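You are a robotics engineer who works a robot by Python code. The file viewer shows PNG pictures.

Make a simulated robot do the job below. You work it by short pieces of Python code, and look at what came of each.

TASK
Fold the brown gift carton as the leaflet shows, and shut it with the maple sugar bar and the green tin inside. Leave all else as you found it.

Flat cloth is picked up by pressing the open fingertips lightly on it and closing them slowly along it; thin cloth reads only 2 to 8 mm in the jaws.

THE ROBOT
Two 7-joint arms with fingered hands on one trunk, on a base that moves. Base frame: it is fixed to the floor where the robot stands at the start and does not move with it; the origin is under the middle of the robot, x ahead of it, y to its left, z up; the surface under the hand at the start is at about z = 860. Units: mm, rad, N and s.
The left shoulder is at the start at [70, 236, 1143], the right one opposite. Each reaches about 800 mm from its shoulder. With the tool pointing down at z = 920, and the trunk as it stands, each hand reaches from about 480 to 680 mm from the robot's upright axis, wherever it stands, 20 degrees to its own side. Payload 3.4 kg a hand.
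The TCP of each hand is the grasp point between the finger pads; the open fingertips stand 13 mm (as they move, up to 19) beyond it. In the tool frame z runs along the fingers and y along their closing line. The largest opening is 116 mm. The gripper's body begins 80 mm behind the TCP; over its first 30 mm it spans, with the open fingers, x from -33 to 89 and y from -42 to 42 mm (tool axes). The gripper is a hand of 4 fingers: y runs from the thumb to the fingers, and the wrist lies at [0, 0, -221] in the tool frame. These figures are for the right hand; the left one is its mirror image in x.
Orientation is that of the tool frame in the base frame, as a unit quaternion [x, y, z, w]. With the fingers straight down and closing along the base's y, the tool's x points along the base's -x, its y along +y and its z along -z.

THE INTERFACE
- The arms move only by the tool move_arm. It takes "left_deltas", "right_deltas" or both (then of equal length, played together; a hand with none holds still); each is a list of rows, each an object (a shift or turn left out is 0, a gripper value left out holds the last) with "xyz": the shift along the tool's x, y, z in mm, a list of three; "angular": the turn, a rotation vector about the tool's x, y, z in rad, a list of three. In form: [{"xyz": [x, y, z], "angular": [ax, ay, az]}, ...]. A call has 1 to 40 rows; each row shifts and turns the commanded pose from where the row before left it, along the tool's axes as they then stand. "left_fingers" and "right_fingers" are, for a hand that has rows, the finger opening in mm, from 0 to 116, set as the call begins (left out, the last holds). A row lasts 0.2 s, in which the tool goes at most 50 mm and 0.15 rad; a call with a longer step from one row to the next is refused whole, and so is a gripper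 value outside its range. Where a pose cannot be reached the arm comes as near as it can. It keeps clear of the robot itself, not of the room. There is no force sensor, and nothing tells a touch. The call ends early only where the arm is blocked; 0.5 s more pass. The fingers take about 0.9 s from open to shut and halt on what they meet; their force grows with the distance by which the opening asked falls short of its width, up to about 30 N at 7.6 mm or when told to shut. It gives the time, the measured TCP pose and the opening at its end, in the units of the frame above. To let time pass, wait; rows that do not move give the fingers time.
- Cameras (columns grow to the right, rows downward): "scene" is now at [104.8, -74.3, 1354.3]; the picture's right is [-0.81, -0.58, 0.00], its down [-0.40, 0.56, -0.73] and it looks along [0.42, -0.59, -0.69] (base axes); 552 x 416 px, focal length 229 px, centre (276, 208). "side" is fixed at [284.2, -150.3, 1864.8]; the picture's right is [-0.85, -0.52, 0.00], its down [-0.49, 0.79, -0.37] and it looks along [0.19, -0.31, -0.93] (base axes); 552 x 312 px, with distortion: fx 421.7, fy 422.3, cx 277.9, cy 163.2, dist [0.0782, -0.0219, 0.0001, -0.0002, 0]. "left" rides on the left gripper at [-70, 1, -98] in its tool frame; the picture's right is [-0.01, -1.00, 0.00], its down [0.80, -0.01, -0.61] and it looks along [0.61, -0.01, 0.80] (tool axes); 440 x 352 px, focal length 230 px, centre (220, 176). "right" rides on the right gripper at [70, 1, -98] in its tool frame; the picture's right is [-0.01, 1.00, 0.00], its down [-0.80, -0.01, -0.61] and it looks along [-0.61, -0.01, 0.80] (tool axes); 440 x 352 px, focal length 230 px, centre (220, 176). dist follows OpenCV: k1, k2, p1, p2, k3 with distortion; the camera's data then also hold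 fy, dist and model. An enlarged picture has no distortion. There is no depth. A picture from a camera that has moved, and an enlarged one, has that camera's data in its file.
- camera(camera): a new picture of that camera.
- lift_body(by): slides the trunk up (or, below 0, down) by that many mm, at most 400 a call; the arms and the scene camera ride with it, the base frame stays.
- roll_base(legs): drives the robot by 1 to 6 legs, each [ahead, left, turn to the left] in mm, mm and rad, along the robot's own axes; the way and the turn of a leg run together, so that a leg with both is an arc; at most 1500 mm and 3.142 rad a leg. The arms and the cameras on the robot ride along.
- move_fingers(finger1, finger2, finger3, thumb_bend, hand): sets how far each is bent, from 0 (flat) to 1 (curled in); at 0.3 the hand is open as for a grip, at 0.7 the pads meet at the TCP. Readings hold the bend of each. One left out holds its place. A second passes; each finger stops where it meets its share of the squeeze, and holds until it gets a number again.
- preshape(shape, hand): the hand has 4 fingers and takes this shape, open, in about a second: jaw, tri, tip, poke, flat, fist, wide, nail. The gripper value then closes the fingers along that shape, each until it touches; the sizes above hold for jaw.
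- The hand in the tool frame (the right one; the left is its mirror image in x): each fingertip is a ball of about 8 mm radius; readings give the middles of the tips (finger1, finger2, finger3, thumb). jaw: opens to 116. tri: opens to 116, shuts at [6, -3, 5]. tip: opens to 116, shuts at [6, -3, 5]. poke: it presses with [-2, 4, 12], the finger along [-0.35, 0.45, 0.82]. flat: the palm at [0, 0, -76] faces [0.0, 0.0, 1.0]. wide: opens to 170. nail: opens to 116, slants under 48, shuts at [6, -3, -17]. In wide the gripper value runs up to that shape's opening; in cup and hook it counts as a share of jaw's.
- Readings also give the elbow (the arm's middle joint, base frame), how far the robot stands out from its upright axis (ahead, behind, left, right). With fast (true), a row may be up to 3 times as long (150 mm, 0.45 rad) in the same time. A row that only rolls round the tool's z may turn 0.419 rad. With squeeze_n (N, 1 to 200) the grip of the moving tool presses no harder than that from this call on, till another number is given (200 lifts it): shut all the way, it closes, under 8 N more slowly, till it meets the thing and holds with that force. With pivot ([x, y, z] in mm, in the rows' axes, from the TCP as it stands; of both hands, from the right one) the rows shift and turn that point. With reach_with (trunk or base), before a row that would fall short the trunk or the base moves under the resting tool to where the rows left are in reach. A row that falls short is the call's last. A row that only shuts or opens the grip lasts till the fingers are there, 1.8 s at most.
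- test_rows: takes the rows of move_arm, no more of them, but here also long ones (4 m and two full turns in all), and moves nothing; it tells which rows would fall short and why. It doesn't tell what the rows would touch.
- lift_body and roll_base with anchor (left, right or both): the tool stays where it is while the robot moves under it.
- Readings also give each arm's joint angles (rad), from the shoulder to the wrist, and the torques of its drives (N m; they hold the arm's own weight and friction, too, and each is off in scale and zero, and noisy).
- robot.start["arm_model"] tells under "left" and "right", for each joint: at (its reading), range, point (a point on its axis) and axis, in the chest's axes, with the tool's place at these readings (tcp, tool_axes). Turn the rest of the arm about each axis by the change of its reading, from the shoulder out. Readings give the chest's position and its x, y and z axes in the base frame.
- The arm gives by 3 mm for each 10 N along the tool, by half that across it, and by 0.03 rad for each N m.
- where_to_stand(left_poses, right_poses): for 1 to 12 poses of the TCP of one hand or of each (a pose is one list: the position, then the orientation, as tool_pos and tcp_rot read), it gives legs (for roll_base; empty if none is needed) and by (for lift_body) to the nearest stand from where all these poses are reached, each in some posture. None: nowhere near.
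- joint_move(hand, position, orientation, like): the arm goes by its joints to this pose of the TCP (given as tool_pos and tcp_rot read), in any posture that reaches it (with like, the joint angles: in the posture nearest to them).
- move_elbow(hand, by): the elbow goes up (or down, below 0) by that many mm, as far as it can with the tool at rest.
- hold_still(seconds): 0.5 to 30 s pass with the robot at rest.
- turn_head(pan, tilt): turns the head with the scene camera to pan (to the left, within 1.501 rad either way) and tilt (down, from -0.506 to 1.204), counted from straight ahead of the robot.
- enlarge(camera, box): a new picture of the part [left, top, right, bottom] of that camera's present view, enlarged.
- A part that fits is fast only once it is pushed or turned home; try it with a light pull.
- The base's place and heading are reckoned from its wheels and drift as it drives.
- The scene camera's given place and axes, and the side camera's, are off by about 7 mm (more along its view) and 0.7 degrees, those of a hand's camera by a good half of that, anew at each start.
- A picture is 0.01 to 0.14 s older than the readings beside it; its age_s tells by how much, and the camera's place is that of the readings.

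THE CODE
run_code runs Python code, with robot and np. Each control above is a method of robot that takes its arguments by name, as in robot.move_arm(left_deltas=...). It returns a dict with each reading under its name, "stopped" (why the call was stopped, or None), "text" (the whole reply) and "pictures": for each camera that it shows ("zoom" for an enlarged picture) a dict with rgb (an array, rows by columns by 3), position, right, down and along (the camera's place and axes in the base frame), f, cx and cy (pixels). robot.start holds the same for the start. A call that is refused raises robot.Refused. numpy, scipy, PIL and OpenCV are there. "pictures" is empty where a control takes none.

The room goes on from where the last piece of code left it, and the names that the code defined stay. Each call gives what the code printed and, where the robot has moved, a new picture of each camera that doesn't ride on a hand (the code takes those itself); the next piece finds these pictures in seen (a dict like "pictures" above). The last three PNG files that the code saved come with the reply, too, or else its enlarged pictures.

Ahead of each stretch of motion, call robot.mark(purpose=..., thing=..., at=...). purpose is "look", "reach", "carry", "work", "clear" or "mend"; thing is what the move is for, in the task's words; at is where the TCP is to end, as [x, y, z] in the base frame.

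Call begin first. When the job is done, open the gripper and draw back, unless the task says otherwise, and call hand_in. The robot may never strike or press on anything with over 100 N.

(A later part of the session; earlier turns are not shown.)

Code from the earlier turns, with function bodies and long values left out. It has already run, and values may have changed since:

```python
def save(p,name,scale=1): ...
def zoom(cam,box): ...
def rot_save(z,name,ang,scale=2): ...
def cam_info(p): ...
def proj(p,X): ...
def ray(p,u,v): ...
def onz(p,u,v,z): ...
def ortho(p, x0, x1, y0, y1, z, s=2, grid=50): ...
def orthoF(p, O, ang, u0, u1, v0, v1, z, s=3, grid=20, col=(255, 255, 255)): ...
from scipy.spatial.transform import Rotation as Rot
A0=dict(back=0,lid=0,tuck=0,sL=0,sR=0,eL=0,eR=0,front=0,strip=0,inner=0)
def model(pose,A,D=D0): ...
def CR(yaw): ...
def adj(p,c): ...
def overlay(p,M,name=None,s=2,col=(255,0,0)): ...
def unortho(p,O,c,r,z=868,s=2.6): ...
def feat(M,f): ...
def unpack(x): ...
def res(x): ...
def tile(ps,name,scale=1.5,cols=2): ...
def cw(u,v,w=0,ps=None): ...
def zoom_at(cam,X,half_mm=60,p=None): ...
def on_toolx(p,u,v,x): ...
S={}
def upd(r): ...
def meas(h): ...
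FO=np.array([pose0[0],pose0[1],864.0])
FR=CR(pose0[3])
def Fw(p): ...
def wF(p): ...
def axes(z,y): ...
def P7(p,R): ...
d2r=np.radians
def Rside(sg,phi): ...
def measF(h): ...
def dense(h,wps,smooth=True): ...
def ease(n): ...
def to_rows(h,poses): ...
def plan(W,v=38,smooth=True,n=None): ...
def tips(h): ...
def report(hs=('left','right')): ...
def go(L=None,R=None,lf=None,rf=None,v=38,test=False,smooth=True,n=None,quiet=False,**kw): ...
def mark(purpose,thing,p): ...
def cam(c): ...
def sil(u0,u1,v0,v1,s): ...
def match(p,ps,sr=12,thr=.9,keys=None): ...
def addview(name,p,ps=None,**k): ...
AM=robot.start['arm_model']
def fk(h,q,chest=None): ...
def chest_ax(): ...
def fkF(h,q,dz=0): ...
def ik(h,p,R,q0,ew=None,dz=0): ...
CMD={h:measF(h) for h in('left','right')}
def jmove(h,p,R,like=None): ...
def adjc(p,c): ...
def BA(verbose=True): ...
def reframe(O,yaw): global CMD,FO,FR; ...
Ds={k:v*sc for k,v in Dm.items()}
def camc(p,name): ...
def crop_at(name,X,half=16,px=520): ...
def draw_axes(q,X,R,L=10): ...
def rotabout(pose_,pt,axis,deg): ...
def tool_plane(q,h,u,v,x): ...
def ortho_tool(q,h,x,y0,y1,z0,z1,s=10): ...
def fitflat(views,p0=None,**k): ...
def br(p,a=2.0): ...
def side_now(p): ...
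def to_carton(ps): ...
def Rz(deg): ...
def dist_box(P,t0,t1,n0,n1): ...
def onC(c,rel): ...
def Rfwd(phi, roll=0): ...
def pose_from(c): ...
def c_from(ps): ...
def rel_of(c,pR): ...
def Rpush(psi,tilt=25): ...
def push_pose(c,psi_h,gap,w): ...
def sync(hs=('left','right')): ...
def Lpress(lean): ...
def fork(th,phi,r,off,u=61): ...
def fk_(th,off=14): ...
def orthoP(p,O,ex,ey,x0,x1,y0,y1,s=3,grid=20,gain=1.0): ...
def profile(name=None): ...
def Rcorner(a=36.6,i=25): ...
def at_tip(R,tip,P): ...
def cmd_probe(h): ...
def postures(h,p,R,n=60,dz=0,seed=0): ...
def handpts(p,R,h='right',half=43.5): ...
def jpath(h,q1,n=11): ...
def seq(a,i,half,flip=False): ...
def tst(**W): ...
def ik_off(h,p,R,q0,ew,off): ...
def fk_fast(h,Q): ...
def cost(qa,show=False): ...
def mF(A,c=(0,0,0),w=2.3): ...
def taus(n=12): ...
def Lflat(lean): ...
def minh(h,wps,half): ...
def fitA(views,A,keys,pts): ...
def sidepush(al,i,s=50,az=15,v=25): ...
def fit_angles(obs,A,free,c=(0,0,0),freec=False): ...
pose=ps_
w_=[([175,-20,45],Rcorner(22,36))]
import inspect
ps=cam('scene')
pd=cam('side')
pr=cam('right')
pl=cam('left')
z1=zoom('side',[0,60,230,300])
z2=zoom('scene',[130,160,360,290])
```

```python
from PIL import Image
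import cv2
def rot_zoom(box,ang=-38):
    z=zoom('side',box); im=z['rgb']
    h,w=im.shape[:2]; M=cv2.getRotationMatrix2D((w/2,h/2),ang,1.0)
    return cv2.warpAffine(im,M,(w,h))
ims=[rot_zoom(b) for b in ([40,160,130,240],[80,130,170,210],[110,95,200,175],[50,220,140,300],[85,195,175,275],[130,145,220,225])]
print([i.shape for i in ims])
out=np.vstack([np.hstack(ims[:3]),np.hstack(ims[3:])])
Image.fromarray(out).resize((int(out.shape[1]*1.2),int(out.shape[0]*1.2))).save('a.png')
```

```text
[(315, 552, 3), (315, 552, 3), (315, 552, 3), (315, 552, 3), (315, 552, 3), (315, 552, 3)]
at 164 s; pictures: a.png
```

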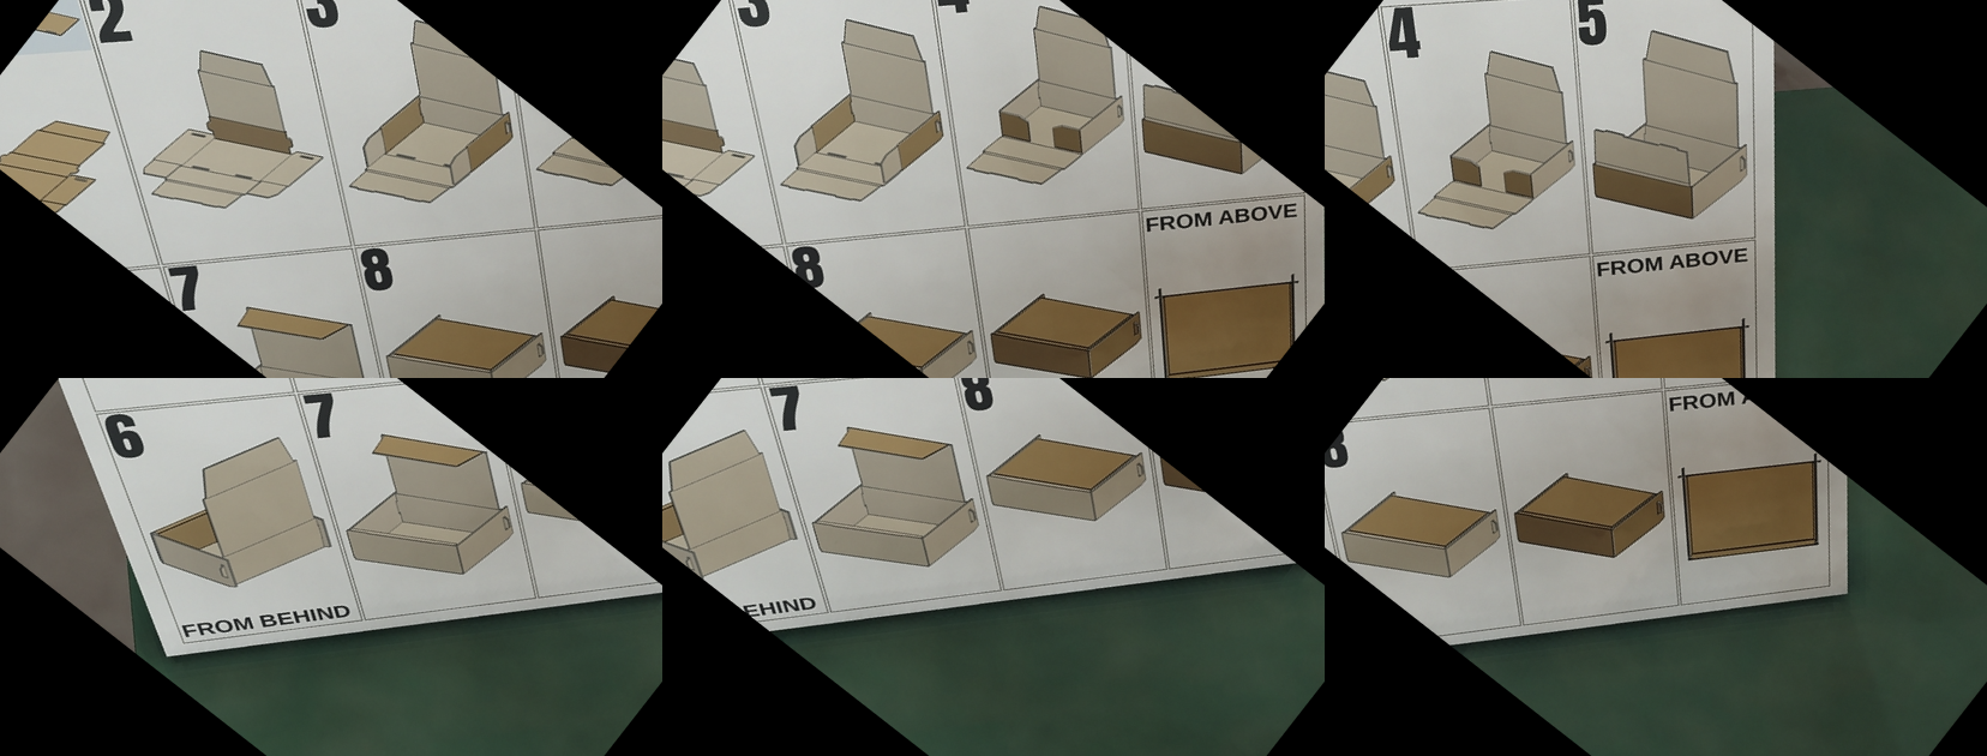

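```python
print(S['right_fingertips'], S['left_fingertips'])
print(AM['right']['range'], AM['left']['range'])
ims=[]
for h,x in (('right',19),('left',-19)):
    p=cam(h); P,R=meas(h) if len(meas(h))==2 else meas(h)[:2]
    im=orthoP(camc(p,h),P+R@np.array([x,0,0.]),R[:,1],R[:,2],-90,90,-90,25,5,10,1.4)
    ims.append(np.array(im))
Image.fromarray(np.hstack(ims)).save('a.png')
```

```text
[[18.5, 12.2, -18.1], [-19.2, 12.3, -17.1], [-19.0, -11.7, -17.5], [2.8, 2.1, 5.7]] [[-18.8, 66.3, 5.3], [18.5, 65.8, 5.1], [19.2, -66.6, 5.1], [-18.3, -66.5, 4.7]]
[[-1.15192, 2.96706], [-0.40143, 2.56563], [-2.56563, 2.56563], [0.03491, 2.51327], [-2.86234, 2.86234], [-2.00713, 2.00713], [-3.00197, 3.00197]] [[-1.15192, 2.96706], [-0.40143, 2.56563], [-2.56563, 2.56563], [0.03491, 2.51327], [-2.86234, 2.86234], [-2.00713, 2.00713], [-3.00197, 3.00197]]
at 164 s; pictures: a.png
```

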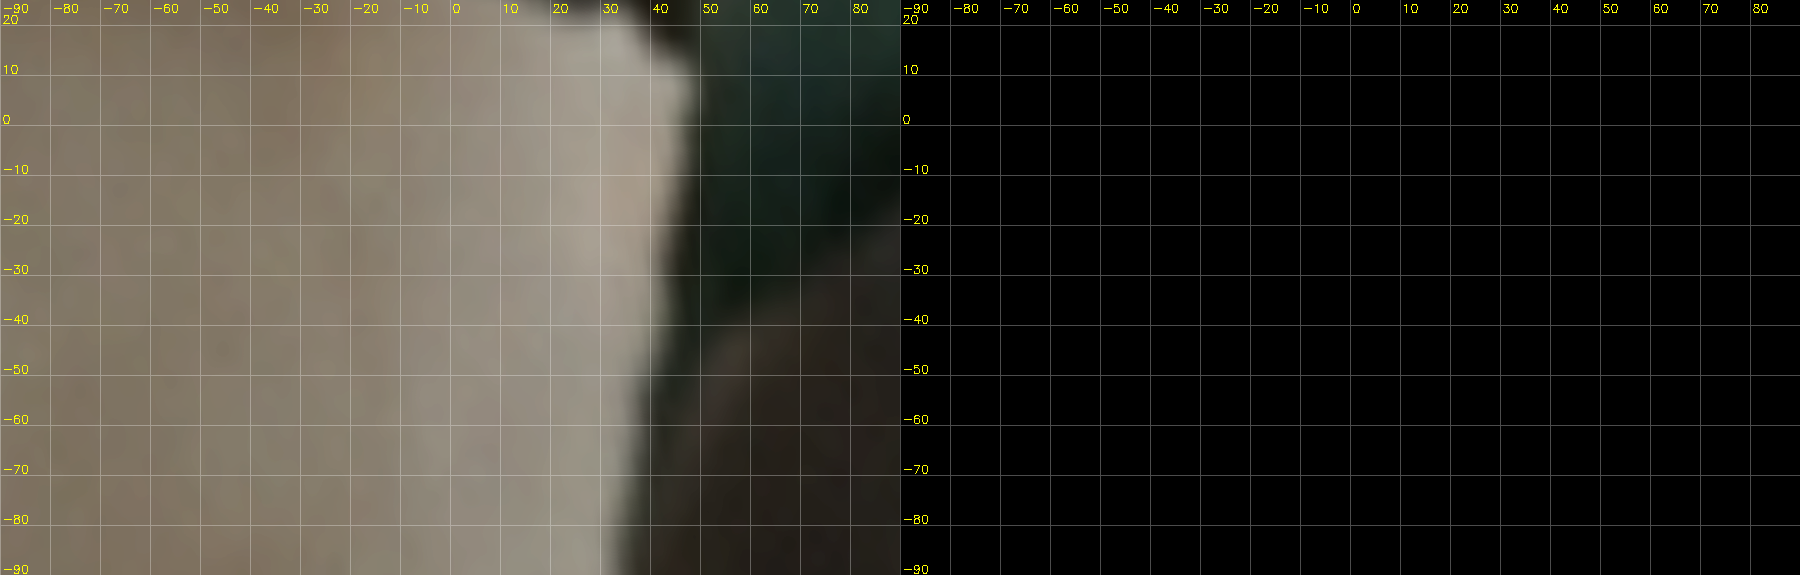

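```python
ims=[]
for h,x in (('right',19),('left',-19)):
    p=cam(h); P,R=measF(h)
    im=orthoP(camc(p,h),P+R@np.array([x,0,0.]),R[:,1],R[:,2],-90,90,-90,25,5,10,1.6)
    ims.append(np.array(im))
z=zoom_at('scene',Fw(measF('left')[0]+[0,0,40]),90); P,R=measF('left')
im2=orthoP(camc(z,'scene'),P+R@np.array([19,0,0.]),R[:,1],R[:,2],-90,90,-130,25,5,10,1.6)
z=zoom_at('scene',Fw(measF('right')[0]+[25,0,20]),90); P,R=measF('right')
im3=orthoP(camc(z,'scene'),P+R@np.array([19,0,0.]),R[:,1],R[:,2],-90,90,-130,25,5,10,1.6)
Image.fromarray(np.vstack([np.hstack(ims),np.hstack([im3,im2])])).save('a.png')
```

```text
at 164 s; pictures: a.png
```

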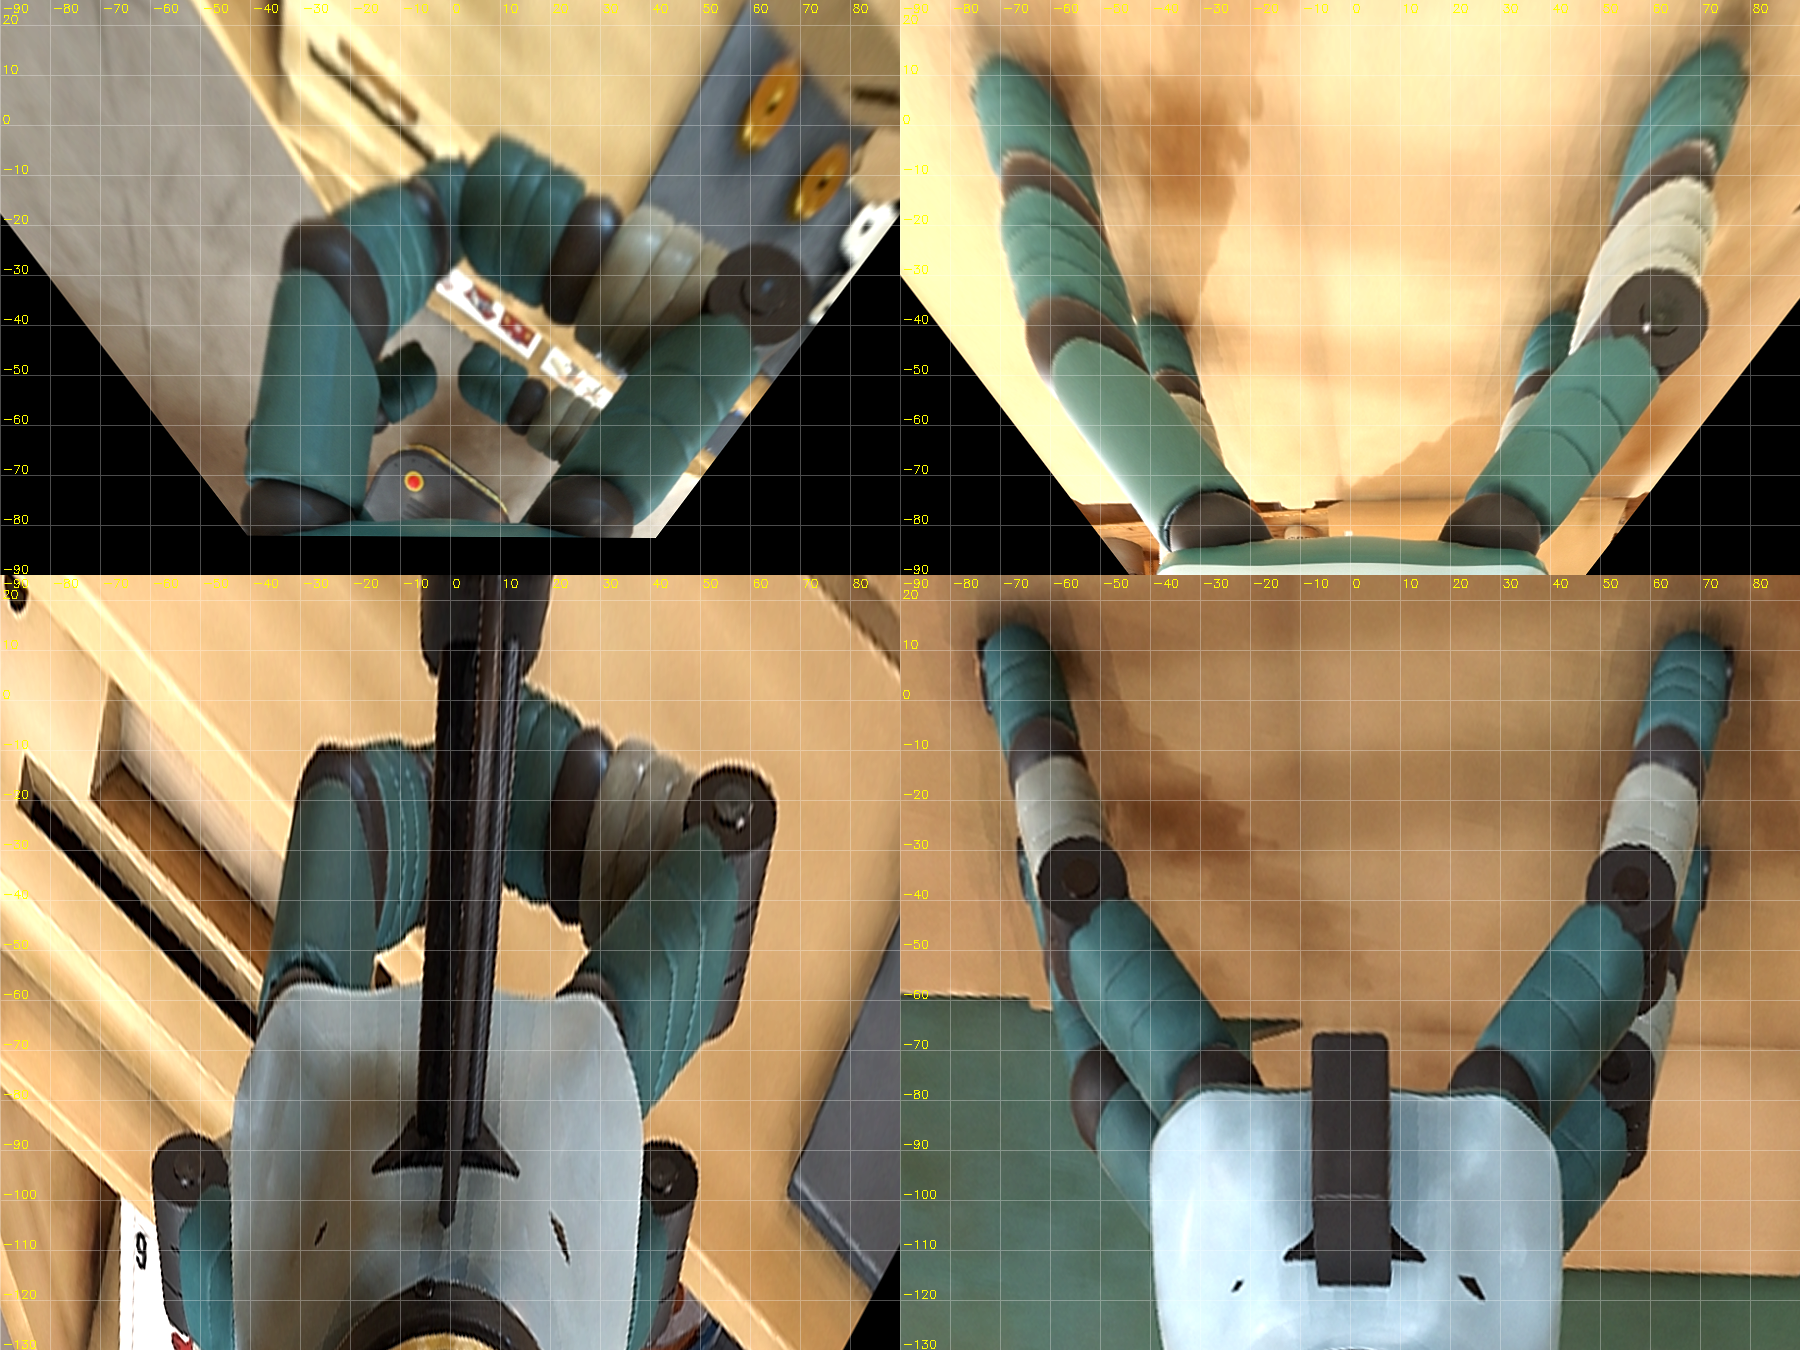

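```python
def finger_chain(tip,bx,sy):
    B=np.array([bx,27.*sy,-80]); T=np.array(tip,float); d=T-B; L=np.linalg.norm(d); e=d/L
    a=(50**2-45.5**2+L*L)/(2*L); hh=np.sqrt(max(50**2-a*a,0)); o=np.array([0,sy,0.]); o=o-e*(o@e); o/=np.linalg.norm(o)
    return B,B+a*e+hh*o,T
def hand_spheres(tp,h='right',palm=True):
    sx=1 if h=='right' else -1; P=[];r=[];lab=[]
    for i,(t,bx,sy) in enumerate(zip(tp,(19*sx,-19*sx,-19*sx,19*sx),(1,1,-1,-1))):
        B,K,T=finger_chain(t,bx,sy)
        for s in np.linspace(0,1,8): P.append(T+(K-T)*s); r.append(8+s); lab.append(f'{"123T"[i]}d{s:.1f}')
        for s in np.linspace(0,1,7)[1:]: P.append(K+(B-K)*s); r.append(10); lab.append(f'{"123T"[i]}p{s:.1f}')
    if palm:
        for x in(-19,0,19):
            for y in(-27,0,27):
                for z in(-92,-112): P.append([x,y,z]); r.append(15); lab.append('palm')
        for z,rr in((-140,33),(-170,33),(-200,38),(-225,42)): P.append([0,0,z]); r.append(rr); lab.append('wrist')
        for x,z,rr in((76,-103,16),(60,-112,9),(45,-115,9)): P.append([sx*x,0,z]); r.append(rr); lab.append('cam')
    return np.array(P,float),np.array(r,float),lab
def poly_dist(X,P):
    n=np.zeros(3)
    for i in range(len(P)): n+=np.cross(P[i]-P[0],P[(i+1)%len(P)]-P[0])
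    n/=np.linalg.norm(n); e1=(P[1]-P[0])/np.linalg.norm(P[1]-P[0]); e2=np.cross(n,e1)
    Q=np.c_[(P-P[0])@e1,(P-P[0])@e2]; x=np.c_[(X-P[0])@e1,(X-P[0])@e2]; zn=(X-P[0])@n
    A=Q; B=np.roll(Q,-1,0); AB=B-A; t=np.clip(((x[:,None]-A)*AB).sum(-1)/np.maximum((AB*AB).sum(-1),1e-9),0,1)
    de=np.linalg.norm(x[:,None]-A-t[...,None]*AB,axis=-1).min(1)
    cr=((A[:,1]>x[:,None,1])!=(B[:,1]>x[:,None,1]))&(x[:,None,0]<A[:,0]+(x[:,None,1]-A[:,1])*AB[:,0]/np.where(abs(AB[:,1])<1e-9,1e-9,AB[:,1]))
    return np.hypot(zn,np.where(cr.sum(1)%2==1,0,de))
def mC(A,w=1.15): return model([0,0,w,np.pi/2],{**A0,**A},Ds)
print({k:v[:2].round(0).tolist() for k,v in mC({'sR':60}).items() if k in('floor','sR','eR')}); print(mF({'sR':60})['sR'].shape)
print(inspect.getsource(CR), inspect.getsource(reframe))
PAN=['floor','back','lid','tuck','front','strip','inner','sL','sR','eL','eR']
def clear(p,R,tp,M,h='right',skip=(),pan=PAN):
    X,r,lab=hand_spheres(tp,h); X=p+X@R.T; out={}
    keep=np.array([not any(l.startswith(s) for s in skip) for l in lab])
    for k in pan:
        d=poly_dist(X,M[k])-r-1.15; d=np.where(keep,d,999); i=d.argmin(); out[k]=(round(float(d[i]),1),lab[i])
    return out
POKE=[[18.5,12.2,-18.1],[-19.2,12.3,-17.1],[-19,-11.7,-17.5],[2.8,2.1,5.7]]
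def jawtips(w,h='right'):
    y=w/2+8; sx=1 if h=='right' else -1; return [[19*sx,y,5],[-19*sx,y,5],[-19*sx,-y,5],[19*sx,-y,5]]
print(clear(*measF('right'),POKE,mC({'sR':60})))
print(clear(*measF('left'),jawtips(116,'left'),mC({'sR':60}),'left'))
```

```text
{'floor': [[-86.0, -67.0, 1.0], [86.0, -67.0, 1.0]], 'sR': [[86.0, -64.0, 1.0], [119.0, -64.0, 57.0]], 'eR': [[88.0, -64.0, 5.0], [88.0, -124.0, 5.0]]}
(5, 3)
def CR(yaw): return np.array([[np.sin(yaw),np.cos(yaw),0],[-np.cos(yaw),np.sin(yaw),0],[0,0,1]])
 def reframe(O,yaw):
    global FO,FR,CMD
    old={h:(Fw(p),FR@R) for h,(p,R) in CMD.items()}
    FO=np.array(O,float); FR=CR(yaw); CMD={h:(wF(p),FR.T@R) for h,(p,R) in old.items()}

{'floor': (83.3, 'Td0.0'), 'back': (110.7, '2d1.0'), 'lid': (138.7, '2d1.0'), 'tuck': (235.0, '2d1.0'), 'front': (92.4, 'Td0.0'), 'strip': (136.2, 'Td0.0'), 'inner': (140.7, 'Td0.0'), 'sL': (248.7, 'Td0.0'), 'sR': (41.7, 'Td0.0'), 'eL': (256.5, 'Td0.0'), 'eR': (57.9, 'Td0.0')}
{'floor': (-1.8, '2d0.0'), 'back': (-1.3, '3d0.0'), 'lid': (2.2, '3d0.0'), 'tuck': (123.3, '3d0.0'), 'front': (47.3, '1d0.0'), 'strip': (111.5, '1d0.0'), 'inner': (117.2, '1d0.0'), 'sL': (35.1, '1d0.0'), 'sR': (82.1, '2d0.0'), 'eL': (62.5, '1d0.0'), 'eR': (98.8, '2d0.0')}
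at 164 s; pictures: none, as the robot has not moved
```

```python
def ear_pt(s,t,be,l,h,off):
    t,be=d2r(t),d2r(be); eh=np.array([s*np.cos(t),0,np.sin(t)]); nn=np.array([-s*np.sin(t),0,np.cos(t)]); ev=np.array([0,1.,0])
    el=-ev*np.cos(be)+nn*np.sin(be); en=-ev*np.sin(be)-nn*np.cos(be)
    return np.array([s*Ds['W'],Ds['Vs0'],1.15])+el*l+eh*h+en*off
def Razr(az,inc,roll): return Rcorner(az,inc)@Rot.from_euler('z',roll,degrees=True).as_matrix()
q0=np.array(S['right_joint angles']); rgR=np.array(AM['right']['range'])
def margin(q,rg=rgR): return np.minimum(q-rg[:,0],rg[:,1]-q).min()
res_=[]
for be,fl in((0,0),(45,15),(75,6),(105,-2),(135,-8)):
    best=[]
    for az in(-10,5,20,35):
        for inc in(35,45,55,65):
            for roll in(-60,-30,0,30,60):
                R=Razr(az,inc,roll); p,_=at_tip(R,POKE[3],ear_pt(1,60+fl,be,40,50,9.3))
                c=min(min(v[0] for v in clear(p,R,POKE,mC({'sR':60+fl+df,'eR':be+(8 if df else 0)}),skip=('Td0.0','Td0.1','Td0.3') ,pan=['sR','eR']).values()) for df in(0,))
                best.append((c,az,inc,roll,p,R))
    best.sort(key=lambda x:-x[0]); k=0
    print('beta',be)
    for c,az,inc,roll,p,R in best:
        q,e,el=ik('right',p,R,q0)
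        if e<.5 and margin(q)>.08:
            print('  ',c,az,inc,roll,q.round(2),el.round(0)); k+=1
            if k>6: break
```

```text
beta 0
   9.2 5 35 -60 [ 0.49 -0.29 -1.37  1.67 -0.44 -1.61  1.58] [374. 192.  63.]
   4.6 20 35 -30 [ 0.39 -0.17 -1.27  1.83 -0.34 -1.4   1.81] [396. 220.  43.]
   4.1 20 35 0 [ 0.23 -0.24 -1.19  1.82 -0.45 -1.34  2.19] [431. 197.  34.]
   3.0 20 45 -30 [ 0.42 -0.27 -1.18  1.77 -0.2  -1.56  1.72] [384. 197.  56.]
   2.4 35 35 0 [ 0.29 -0.11 -1.11  1.91 -0.12 -1.24  1.96] [417. 234.  31.]
   1.6 20 35 30 [ 0.07 -0.31 -1.12  1.82 -0.54 -1.27  2.58] [464. 173.  34.]
   1.3 20 35 -60 [ 0.55 -0.13 -1.35  1.83 -0.22 -1.44  1.44] [360. 240.  60.]
beta 45
   -0.5 20 45 -60 [ 0.66 -0.24 -1.18  1.67  0.01 -1.53  1.28] [333. 216.  87.]
   -0.9 35 35 30 [ 0.22 -0.28 -0.93  1.82 -0.12 -1.21  2.24] [425. 192.  38.]
   -1.0 35 55 -30 [ 0.62 -0.32 -0.97  1.6   0.19 -1.6   1.38] [337. 197.  90.]
   -2.0 35 45 -30 [ 0.57 -0.19 -1.05  1.74  0.15 -1.42  1.45] [348. 227.  71.]
   -2.6 20 35 -60 [ 0.63 -0.15 -1.27  1.75 -0.13 -1.39  1.38] [342. 238.  75.]
   -3.0 35 35 -30 [ 0.55 -0.07 -1.13  1.82  0.06 -1.22  1.55] [358. 258.  60.]
   -5.5 35 35 -60 [ 0.72  0.   -1.25  1.82  0.15 -1.2   1.2 ] [327. 282.  85.]
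beta 75
   1.8 35 35 0 [ 0.39 -0.13 -0.99  1.86  0.01 -1.24  1.88] [389. 237.  44.]
   1.5 35 45 0 [ 0.44 -0.26 -0.93  1.77  0.06 -1.46  1.8 ] [374. 207.  59.]
   -1.6 20 35 -30 [ 0.48 -0.17 -1.15  1.8  -0.21 -1.38  1.74] [370. 227.  56.]
   -2.4 20 45 -30 [ 0.53 -0.27 -1.07  1.72 -0.09 -1.54  1.65] [358. 204.  71.]
   -3.3 20 55 -60 [ 0.72 -0.3  -1.06  1.6   0.15 -1.68  1.18] [321. 203. 103.]
   -4.0 35 55 -60 [ 0.75 -0.21 -1.03  1.64  0.36 -1.58  0.96] [313. 230. 104.]
   -5.5 20 35 0 [ 0.33 -0.25 -1.06  1.79 -0.32 -1.34  2.11] [403. 200.  45.]
beta 105
   1.4 35 55 -30 [ 0.63 -0.23 -0.93  1.73  0.25 -1.65  1.36] [335. 223.  84.]
   -0.2 20 55 -60 [ 0.71 -0.24 -1.05  1.69  0.18 -1.71  1.18] [321. 221.  98.]
   -1.6 35 45 0 [ 0.43 -0.2  -0.91  1.85  0.09 -1.49  1.79] [377. 221.  53.]
   -1.8 20 45 0 [ 0.37 -0.31 -0.97  1.8  -0.21 -1.55  2.  ] [390. 189.  55.]
   -1.9 20 45 -30 [ 0.52 -0.21 -1.05  1.81 -0.07 -1.57  1.63] [359. 220.  65.]
   -1.9 35 45 -30 [ 0.58 -0.1  -1.    1.86  0.21 -1.47  1.43] [348. 254.  67.]
   -2.0 35 65 -60 [ 0.8  -0.28 -0.94  1.56  0.42 -1.77  0.89] [304. 216. 118.]
beta 135
   4.5 35 55 0 [ 0.46 -0.26 -0.85  1.83  0.12 -1.71  1.74] [367. 208.  63.]
   2.1 20 55 -30 [ 0.55 -0.25 -0.97  1.8   0.04 -1.76  1.57] [352. 213.  72.]
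   2.1 35 45 0 [ 0.4  -0.13 -0.9   1.95  0.11 -1.51  1.79] [386. 238.  45.]
   2.0 20 45 0 [ 0.34 -0.24 -0.97  1.9  -0.19 -1.58  1.99] [399. 206.  45.]
   1.8 35 65 -30 [ 0.66 -0.28 -0.87  1.67  0.3  -1.84  1.32] [327. 211.  94.]
   0.0 35 45 30 [ 0.24 -0.27 -0.82  1.95 -0.03 -1.52  2.13] [417. 197.  39.]
   -0.3 5 55 -60 [ 0.65 -0.28 -1.07  1.71 -0.01 -1.84  1.37] [334. 207.  89.]
at 164 s; pictures: none, as the robot has not moved
```

```python
JT=jawtips(50)
for az,inc,roll in((10,45,-90),(15,50,-90),(20,50,-80),(10,50,-80),(15,45,-75)):
    R=Razr(az,inc,roll); print(az,inc,roll); q=q0
    for be,fl in((0,0),(45,15),(75,6),(105,-2),(135,-8)):
        p,_=at_tip(R,JT[1],ear_pt(1,60+fl,be,40,42,9.3))
        c=clear(p,R,JT,mC({'sR':60+fl,'eR':be}),skip=('2d0.0','2d0.1'),pan=['sR','eR','floor','front'])
        q,e,el=ik('right',p,R,q)
        print('  ',be,p.round(0),c,round(e,1),q.round(2))
```

```text
10 45 -90
   0 [ 145. -118.   13.] {'sR': (29.1, '2d0.6'), 'eR': (-3.5, '2d0.4'), 'floor': (56.5, '2d0.3'), 'front': (37.8, '1d0.0')} 0.0 [ 0.62 -0.29 -1.43  1.63 -0.13 -1.65  1.12]
   45 [ 106. -113.   28.] {'sR': (28.8, '2d0.6'), 'eR': (0.2, '2d0.3'), 'floor': (33.8, '3d0.0'), 'front': (24.3, '3d0.0')} 0.0 [ 0.68 -0.31 -1.34  1.56 -0.07 -1.59  1.05]
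   75 [100. -97.  34.] {'sR': (18.0, '3d0.0'), 'eR': (-1.7, '2d0.4'), 'floor': (22.5, '3d0.0'), 'front': (19.1, '3d0.0')} 0.0 [ 0.69 -0.27 -1.31  1.62 -0.05 -1.61  1.03]
   105 [103. -76.  39.] {'sR': (13.5, '3d0.0'), 'eR': (-0.4, '2d0.4'), 'floor': (25.9, '3d0.0'), 'front': (26.0, '3d0.0')} 0.0 [ 0.69 -0.2  -1.3   1.72 -0.04 -1.64  1.01]
   135 [114. -56.  36.] {'sR': (20.9, '3d0.0'), 'eR': (2.1, '2d0.3'), 'floor': (35.9, '3d0.0'), 'front': (40.0, 'Td0.0')} 0.0 [ 0.66 -0.12 -1.3   1.82 -0.04 -1.66  1.01]
15 50 -90
   0 [ 148. -115.   15.] {'sR': (28.6, '2d0.6'), 'eR': (-5.2, '2d0.4'), 'floor': (56.2, '2d0.3'), 'front': (40.0, '1d0.0')} 0.0 [ 0.66 -0.27 -1.38  1.67  0.02 -1.65  1.02]
   45 [ 109. -110.   30.] {'sR': (29.9, '2d0.6'), 'eR': (-1.2, '2d0.4'), 'floor': (34.0, '3d0.0'), 'front': (27.4, '3d0.0')} 0.0 [ 0.72 -0.29 -1.29  1.59  0.07 -1.61  0.95]
   75 [103. -94.  37.] {'sR': (17.2, '3d0.0'), 'eR': (-2.4, '2d0.4'), 'floor': (25.5, '3d0.0'), 'front': (23.1, '3d0.0')} 0.0 [ 0.73 -0.25 -1.26  1.64  0.09 -1.62  0.93]
   105 [106. -73.  41.] {'sR': (13.7, '3d0.0'), 'eR': (-0.1, '2d0.4'), 'floor': (30.1, '3d0.0'), 'front': (31.8, '3d0.0')} 0.0 [ 0.72 -0.18 -1.25  1.73  0.1  -1.65  0.92]
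   135 [117. -53.  38.] {'sR': (20.6, '3d0.0'), 'eR': (2.8, '2d0.3'), 'floor': (39.6, '3d0.0'), 'front': (45.7, '1d0.0')} 0.0 [ 0.69 -0.11 -1.25  1.84  0.1  -1.68  0.92]
20 50 -80
   0 [ 148. -118.   18.] {'sR': (25.9, '2d0.7'), 'eR': (-5.6, '2d0.4'), 'floor': (55.3, '2d0.3'), 'front': (41.7, '1d0.0')} 0.0 [ 0.63 -0.25 -1.35  1.7   0.03 -1.61  1.09]
   45 [ 109. -113.   32.] {'sR': (28.3, '2d0.6'), 'eR': (-2.8, '2d0.4'), 'floor': (39.0, '3d0.0'), 'front': (29.3, '3d0.0')} 0.0 [ 0.7  -0.27 -1.26  1.61  0.09 -1.57  1.02]
   75 [103. -97.  39.] {'sR': (20.9, '3d0.0'), 'eR': (-4.2, '2d0.4'), 'floor': (28.7, '3d0.0'), 'front': (25.0, '3d0.0')} 0.0 [ 0.7  -0.23 -1.23  1.66  0.11 -1.59  1.  ]
   105 [106. -77.  44.] {'sR': (14.9, '3d0.0'), 'eR': (-1.8, '2d0.4'), 'floor': (32.1, '3d0.0'), 'front': (31.3, '3d0.0')} 0.0 [ 0.69 -0.17 -1.21  1.76  0.13 -1.62  0.98]
   135 [117. -56.  41.] {'sR': (21.7, '3d0.0'), 'eR': (2.1, '2d0.3'), 'floor': (41.6, '3d0.0'), 'front': (48.1, 'Td0.0')} 0.0 [ 0.67 -0.09 -1.21  1.86  0.13 -1.64  0.99]
10 50 -80
   0 [ 145. -123.   18.] {'sR': (27.3, '2d0.7'), 'eR': (-5.2, '2d0.4'), 'floor': (55.8, '2d0.3'), 'front': (37.6, '1d0.0')} 0.0 [ 0.59 -0.36 -1.35  1.58 -0.1  -1.68  1.2 ]
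   45 [ 106. -118.   32.] {'sR': (28.9, '2d0.6'), 'eR': (-1.9, '2d0.4'), 'floor': (44.5, '3d0.0'), 'front': (29.6, '3d0.0')} 0.0 [ 0.66 -0.38 -1.25  1.5  -0.05 -1.64  1.14]
   75 [ 100. -103.   39.] {'sR': (26.0, '3d0.0'), 'eR': (-3.3, '2d0.4'), 'floor': (32.2, '3d0.0'), 'front': (25.3, '3d0.0')} 0.0 [ 0.66 -0.34 -1.23  1.56 -0.03 -1.66  1.11]
   105 [103. -82.  44.] {'sR': (15.3, '3d0.0'), 'eR': (-1.0, '2d0.4'), 'floor': (32.4, '3d0.0'), 'front': (30.2, '3d0.0')} 0.0 [ 0.65 -0.28 -1.21  1.66 -0.02 -1.69  1.09]
   135 [114. -62.  41.] {'sR': (21.9, '3d0.0'), 'eR': (2.3, '2d0.3'), 'floor': (41.9, '3d0.0'), 'front': (42.3, 'Td0.0')} 0.0 [ 0.63 -0.2  -1.22  1.77 -0.02 -1.72  1.09]
15 45 -75
   0 [ 144. -124.   17.] {'sR': (25.0, '2d0.7'), 'eR': (-3.8, '2d0.4'), 'floor': (55.3, '2d0.3'), 'front': (40.4, '1d0.0')} 0.0 [ 0.57 -0.28 -1.38  1.66 -0.14 -1.59  1.25]
   45 [ 105. -119.   32.] {'sR': (25.7, '2d0.7'), 'eR': (-2.0, '2d0.4'), 'floor': (43.5, '3d0.0'), 'front': (26.3, '3d0.0')} 0.0 [ 0.64 -0.3  -1.29  1.59 -0.08 -1.55  1.19]
   75 [  99. -103.   39.] {'sR': (26.3, '3d0.0'), 'eR': (-4.4, '2d0.4'), 'floor': (29.9, '3d0.0'), 'front': (21.4, '3d0.0')} 0.0 [ 0.65 -0.26 -1.26  1.64 -0.06 -1.56  1.16]
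   105 [103. -82.  43.] {'sR': (14.6, '3d0.0'), 'eR': (-2.9, '2d0.4'), 'floor': (28.3, '3d0.0'), 'front': (26.0, '3d0.0')} 0.0 [ 0.64 -0.2  -1.25  1.74 -0.04 -1.59  1.15]
   135 [113. -62.  40.] {'sR': (21.5, '3d0.0'), 'eR': (0.9, '2d0.3'), 'floor': (38.2, '3d0.0'), 'front': (40.0, '3d0.0')} 0.0 [ 0.61 -0.12 -1.25  1.84 -0.05 -1.62  1.14]
at 164 s; pictures: none, as the robot has not moved
```

```python
RE=Razr(15,40,-85)
from scipy.optimize import brentq
def ear_pose(R,tp,i,s,t,be,l=40,h=42,gap=0,hand='right'):
    k='eR' if s>0 else 'eL'; M=mC({k.replace('e','s'):t,k:be})
    f=lambda off: clear(at_tip(R,tp[i],ear_pt(s,t,be,l,h,off))[0],R,tp,M,hand,pan=[k])[k][0]-gap
    off=9.15
    while f(off)<0: off+=.25
    return at_tip(R,tp[i],ear_pt(s,t,be,l,h,off))
def path_clear(h,wps,tp,M,pan=PAN,skip=()):
    ps_=plan({h:wps})[h][0]; out=[]
    for p,R in ps_:
        c=clear(p,R,tp,M,h,skip,pan); k=min(c,key=lambda k:c[k][0]); out.append((k,)+c[k])
    return out
pre=ear_pose(RE,JT,1,1,60,0,gap=8)
wps=[(np.array([180,-65,30.]),Razr(19,38,-45)),pre]
print(pre[0]); print(path_clear('right',wps,jawtips(116),mC({'sR':60}))[:5]); print(path_clear('right',wps,JT,mC({'sR':60}))[4:]); print(tst(R=wps))
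print(clear(*CMD['right'],jawtips(116),mC({'sR':60}),pan=['sR','eR']))
```

```text
[ 153.03  -118.54     6.997]
[('sR', 8.2, '1d0.0'), ('sR', 8.2, '1d0.0'), ('sR', 8.7, '1d0.0'), ('sR', 9.7, '1d0.0'), ('sR', 10.7, '1d0.0')]
[('sR', 23.0, '1d0.0'), ('sR', 23.4, '1d0.0'), ('sR', 24.1, '1d0.0'), ('eR', 24.0, '1d0.0'), ('eR', 21.8, '1d0.0'), ('eR', 19.6, '1d0.0'), ('eR', 14.8, '2d0.4'), ('eR', 10.2, '2d0.4'), ('eR', 8.1, '2d0.6')]
every row is in reach
{'sR': (8.5, '1d0.0'), 'eR': (58.7, 'Td0.0')}
at 164 s; pictures: scene, side
```

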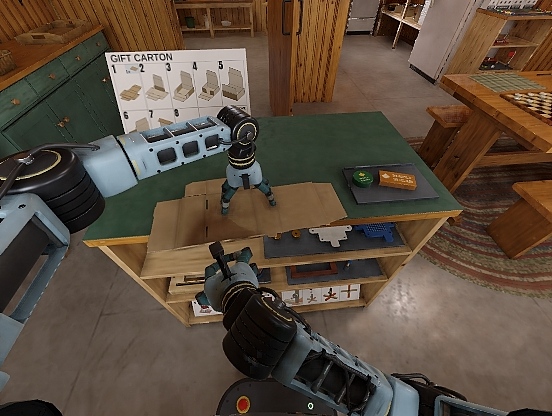

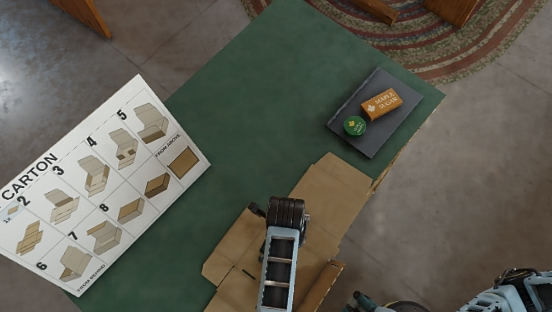

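```python
mark('reach','right ear of the carton',pre[0])
upd(robot.preshape(shape='jaw',hand='right'))
go(R=wps,rf=50)
arc=[ear_pose(RE,JT,1,1,60+fl,be) for be,fl in((0,0),(20,7),(45,12),(70,6),(90,0))]
print(tst(R=arc))
mark('work','right ear of the carton',arc[-1][0])
go(R=arc,v=16)
z1=zoom_at('scene',Fw([80,-64,50]),110); pr=cam('right'); pl=cam('left')
M=mF({'sR':60,'eR':90}); M={k:M[k] for k in('sR','eR','floor')}
Image.fromarray(np.hstack([cv2.resize(overlay(camc(z1,'scene'),M),(934,704)),overlay(camc(pr,'right'),M)])).save('a.png')
```

```text
t 167.7 13 rows
right pos [ 152.4 -119.2    5.9] err [-0.6 -0.7 -1.1] rot [ 0.2   0.09 -0.04] w 49.3 bend [0.53, 0.53, 0.53, 0.53] elbow [338. 221.  83.]
   tips [[132.7, -141.3, 29.9], [124.5, -103.9, 27.1], [166.3, -99.1, -23.7], [173.7, -134.5, -21.4]]
   q [0.668, -0.216, -1.531, 1.707, -0.138, -1.571, 1.258] tau [6.55, -6.21, 4.12, 3.99, -0.58, 0.23, -0.02]
every row is in reach
t 169.9 8 rows
right pos [100.1 -92.   36.6] err [-1.3 -0.8 -0.2] rot [ 0.29 -0.04  0.12] w 49.9 bend [0.53, 0.52, 0.53, 0.53] elbow [318. 240.  97.]
   tips [[80.4, -114.2, 60.6], [71.0, -77.1, 57.5], [114.0, -71.8, 7.1], [121.5, -107.2, 9.3]]
   q [0.752, -0.164, -1.391, 1.721, -0.03, -1.531, 1.148] tau [7.94, -5.16, 4.7, 3.47, -0.86, 0.05, 0.04]
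at 170 s; pictures: scene, side, a.png
```

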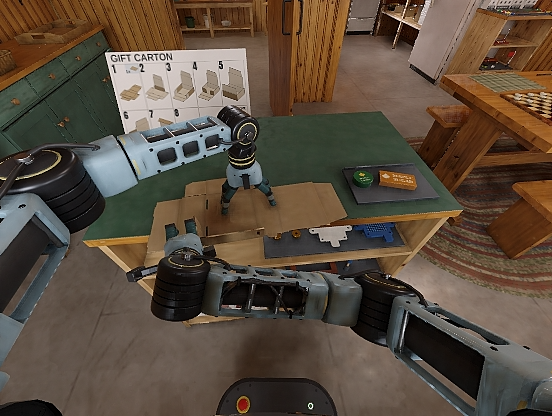

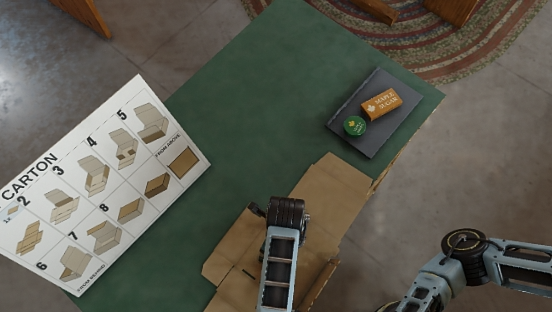

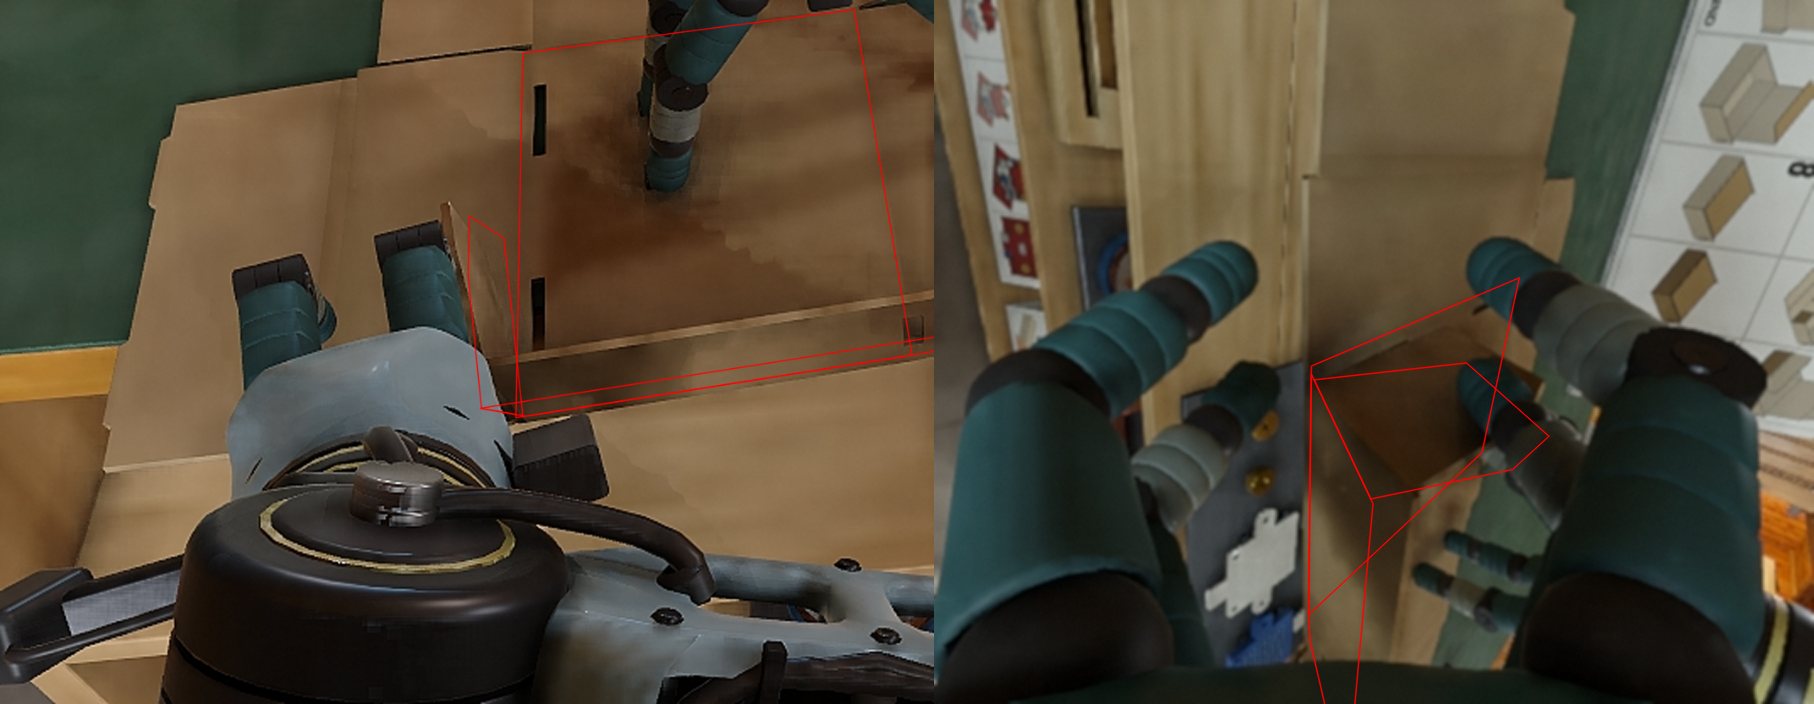

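```python
q1=camc(z1,'scene'); sc=934/z1['rgb'].shape[1]; print(z1['rgb'].shape)
x=fit_angles([(q1,('eR',2),np.array([446,203])/sc),(q1,('sR',1),np.array([492,358])/sc),(camc(pr,'right'),('eR',4),np.array([1420-934,487])/2)],{'sR':70,'eR':80},['sR','eR'])
M=mF({'sR':x[0],'eR':x[1]}); M={k:M[k] for k in('sR','eR','floor')}
Image.fromarray(np.hstack([cv2.resize(overlay(camc(z1,'scene'),M),(934,704)),overlay(camc(pr,'right'),M)])).save('a.png')
print(clear(*measF('right'),S['right_fingertips'],mC({'sR':x[0],'eR':x[1]}),pan=['sR','eR']))
report(['left'])
```

```text
(416, 552, 3)
{'sR': np.float64(72.6), 'eR': np.float64(80.4)} [] res [-0.4 -1.3 -4.9  1.1  0.1 -0.8]
{'sR': (16.8, '3d0.0'), 'eR': (-3.0, '2d0.3')}
left pos [-26.3  55.8  13.9] err [-0.3  2.9  5.4] rot [ 0.1   0.24 -0.08] w 115.7 bend [0.3, 0.3, 0.3, 0.3] elbow [ 149. -193.  264.]
   tips [[-42.5, -11.0, 9.3], [-5.2, -9.2, 8.6], [-9.4, 122.5, 8.2], [-48.7, 121.3, 8.9]]
   q [1.504, 0.33, -1.623, 1.196, -1.606, 1.475, -0.464] tau [7.69, 0.11, 5.1, -1.17, 0.17, 0.29, 0.01]
at 170 s; pictures: a.png
```

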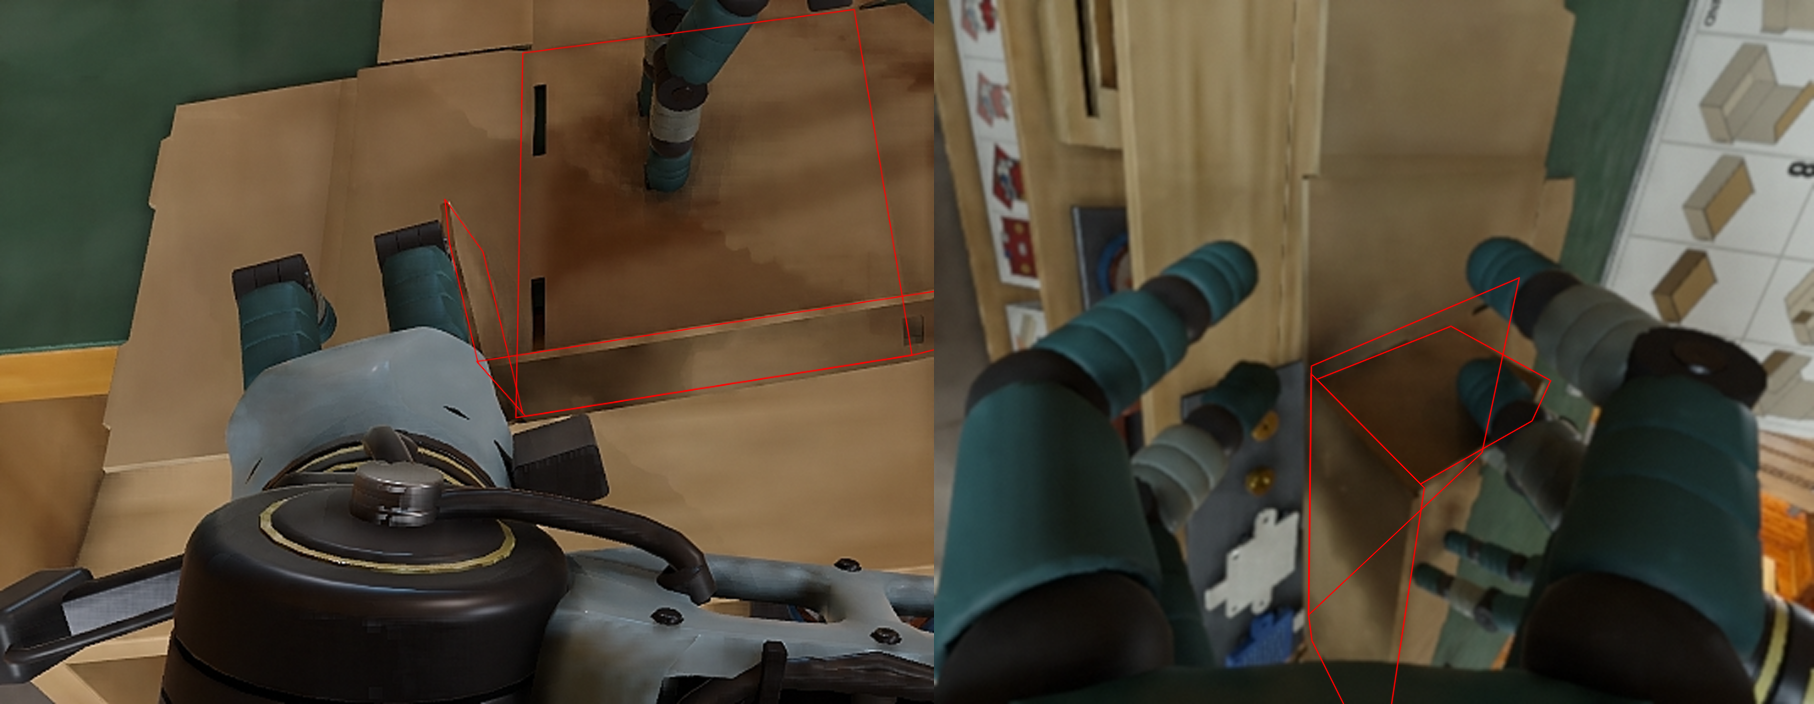

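```python
arc=[ear_pose(RE,JT,1,1,66,100,gap=-3),ear_pose(RE,JT,1,1,64,110,gap=-3)]
print([a[0].round(1) for a in arc], tst(R=arc))
mark('work','right ear of the carton',arc[-1][0])
go(R=arc,v=10)
def look_ear(A,X=[80,-64,50],half=110,keys=('sR','eR','floor'),hand='right'):
    global z1,pr
    z1=zoom_at('scene',Fw(X),half); pr=cam(hand)
    M=mF(A); M={k:M[k] for k in keys}
    Image.fromarray(np.hstack([cv2.resize(overlay(camc(z1,'scene'),M),(934,704)),overlay(camc(pr,hand),M)])).save('a.png')
look_ear({'sR':66,'eR':108}); print(S['right_fingertips'])
```

```text
[array([ 94.6, -80.9,  35.5]), array([ 96.8, -73.5,  36. ])] every row is in reach
t 171.1 3 rows
right pos [ 96.2 -73.9  36.3] err [-0.6 -0.5  0.3] rot [0.35 0.04 0.08] w 50.0 bend [0.53, 0.52, 0.53, 0.53] elbow [321. 252.  92.]
   tips [[76.5, -96.1, 60.3], [67.2, -59.1, 57.3], [110.1, -53.7, 6.8], [117.5, -89.2, 9.0]]
   q [0.75, -0.106, -1.372, 1.772, -0.017, -1.525, 1.129] tau [7.25, -3.61, 4.44, 3.8, -0.68, -0.01, -0.03]
[[19.1, 32.8, 3.5], [-19.2, 33.3, 5.1], [-18.7, -33.2, 4.8], [17.6, -33.2, 4.8]]
at 171 s; pictures: scene, side, a.png
```

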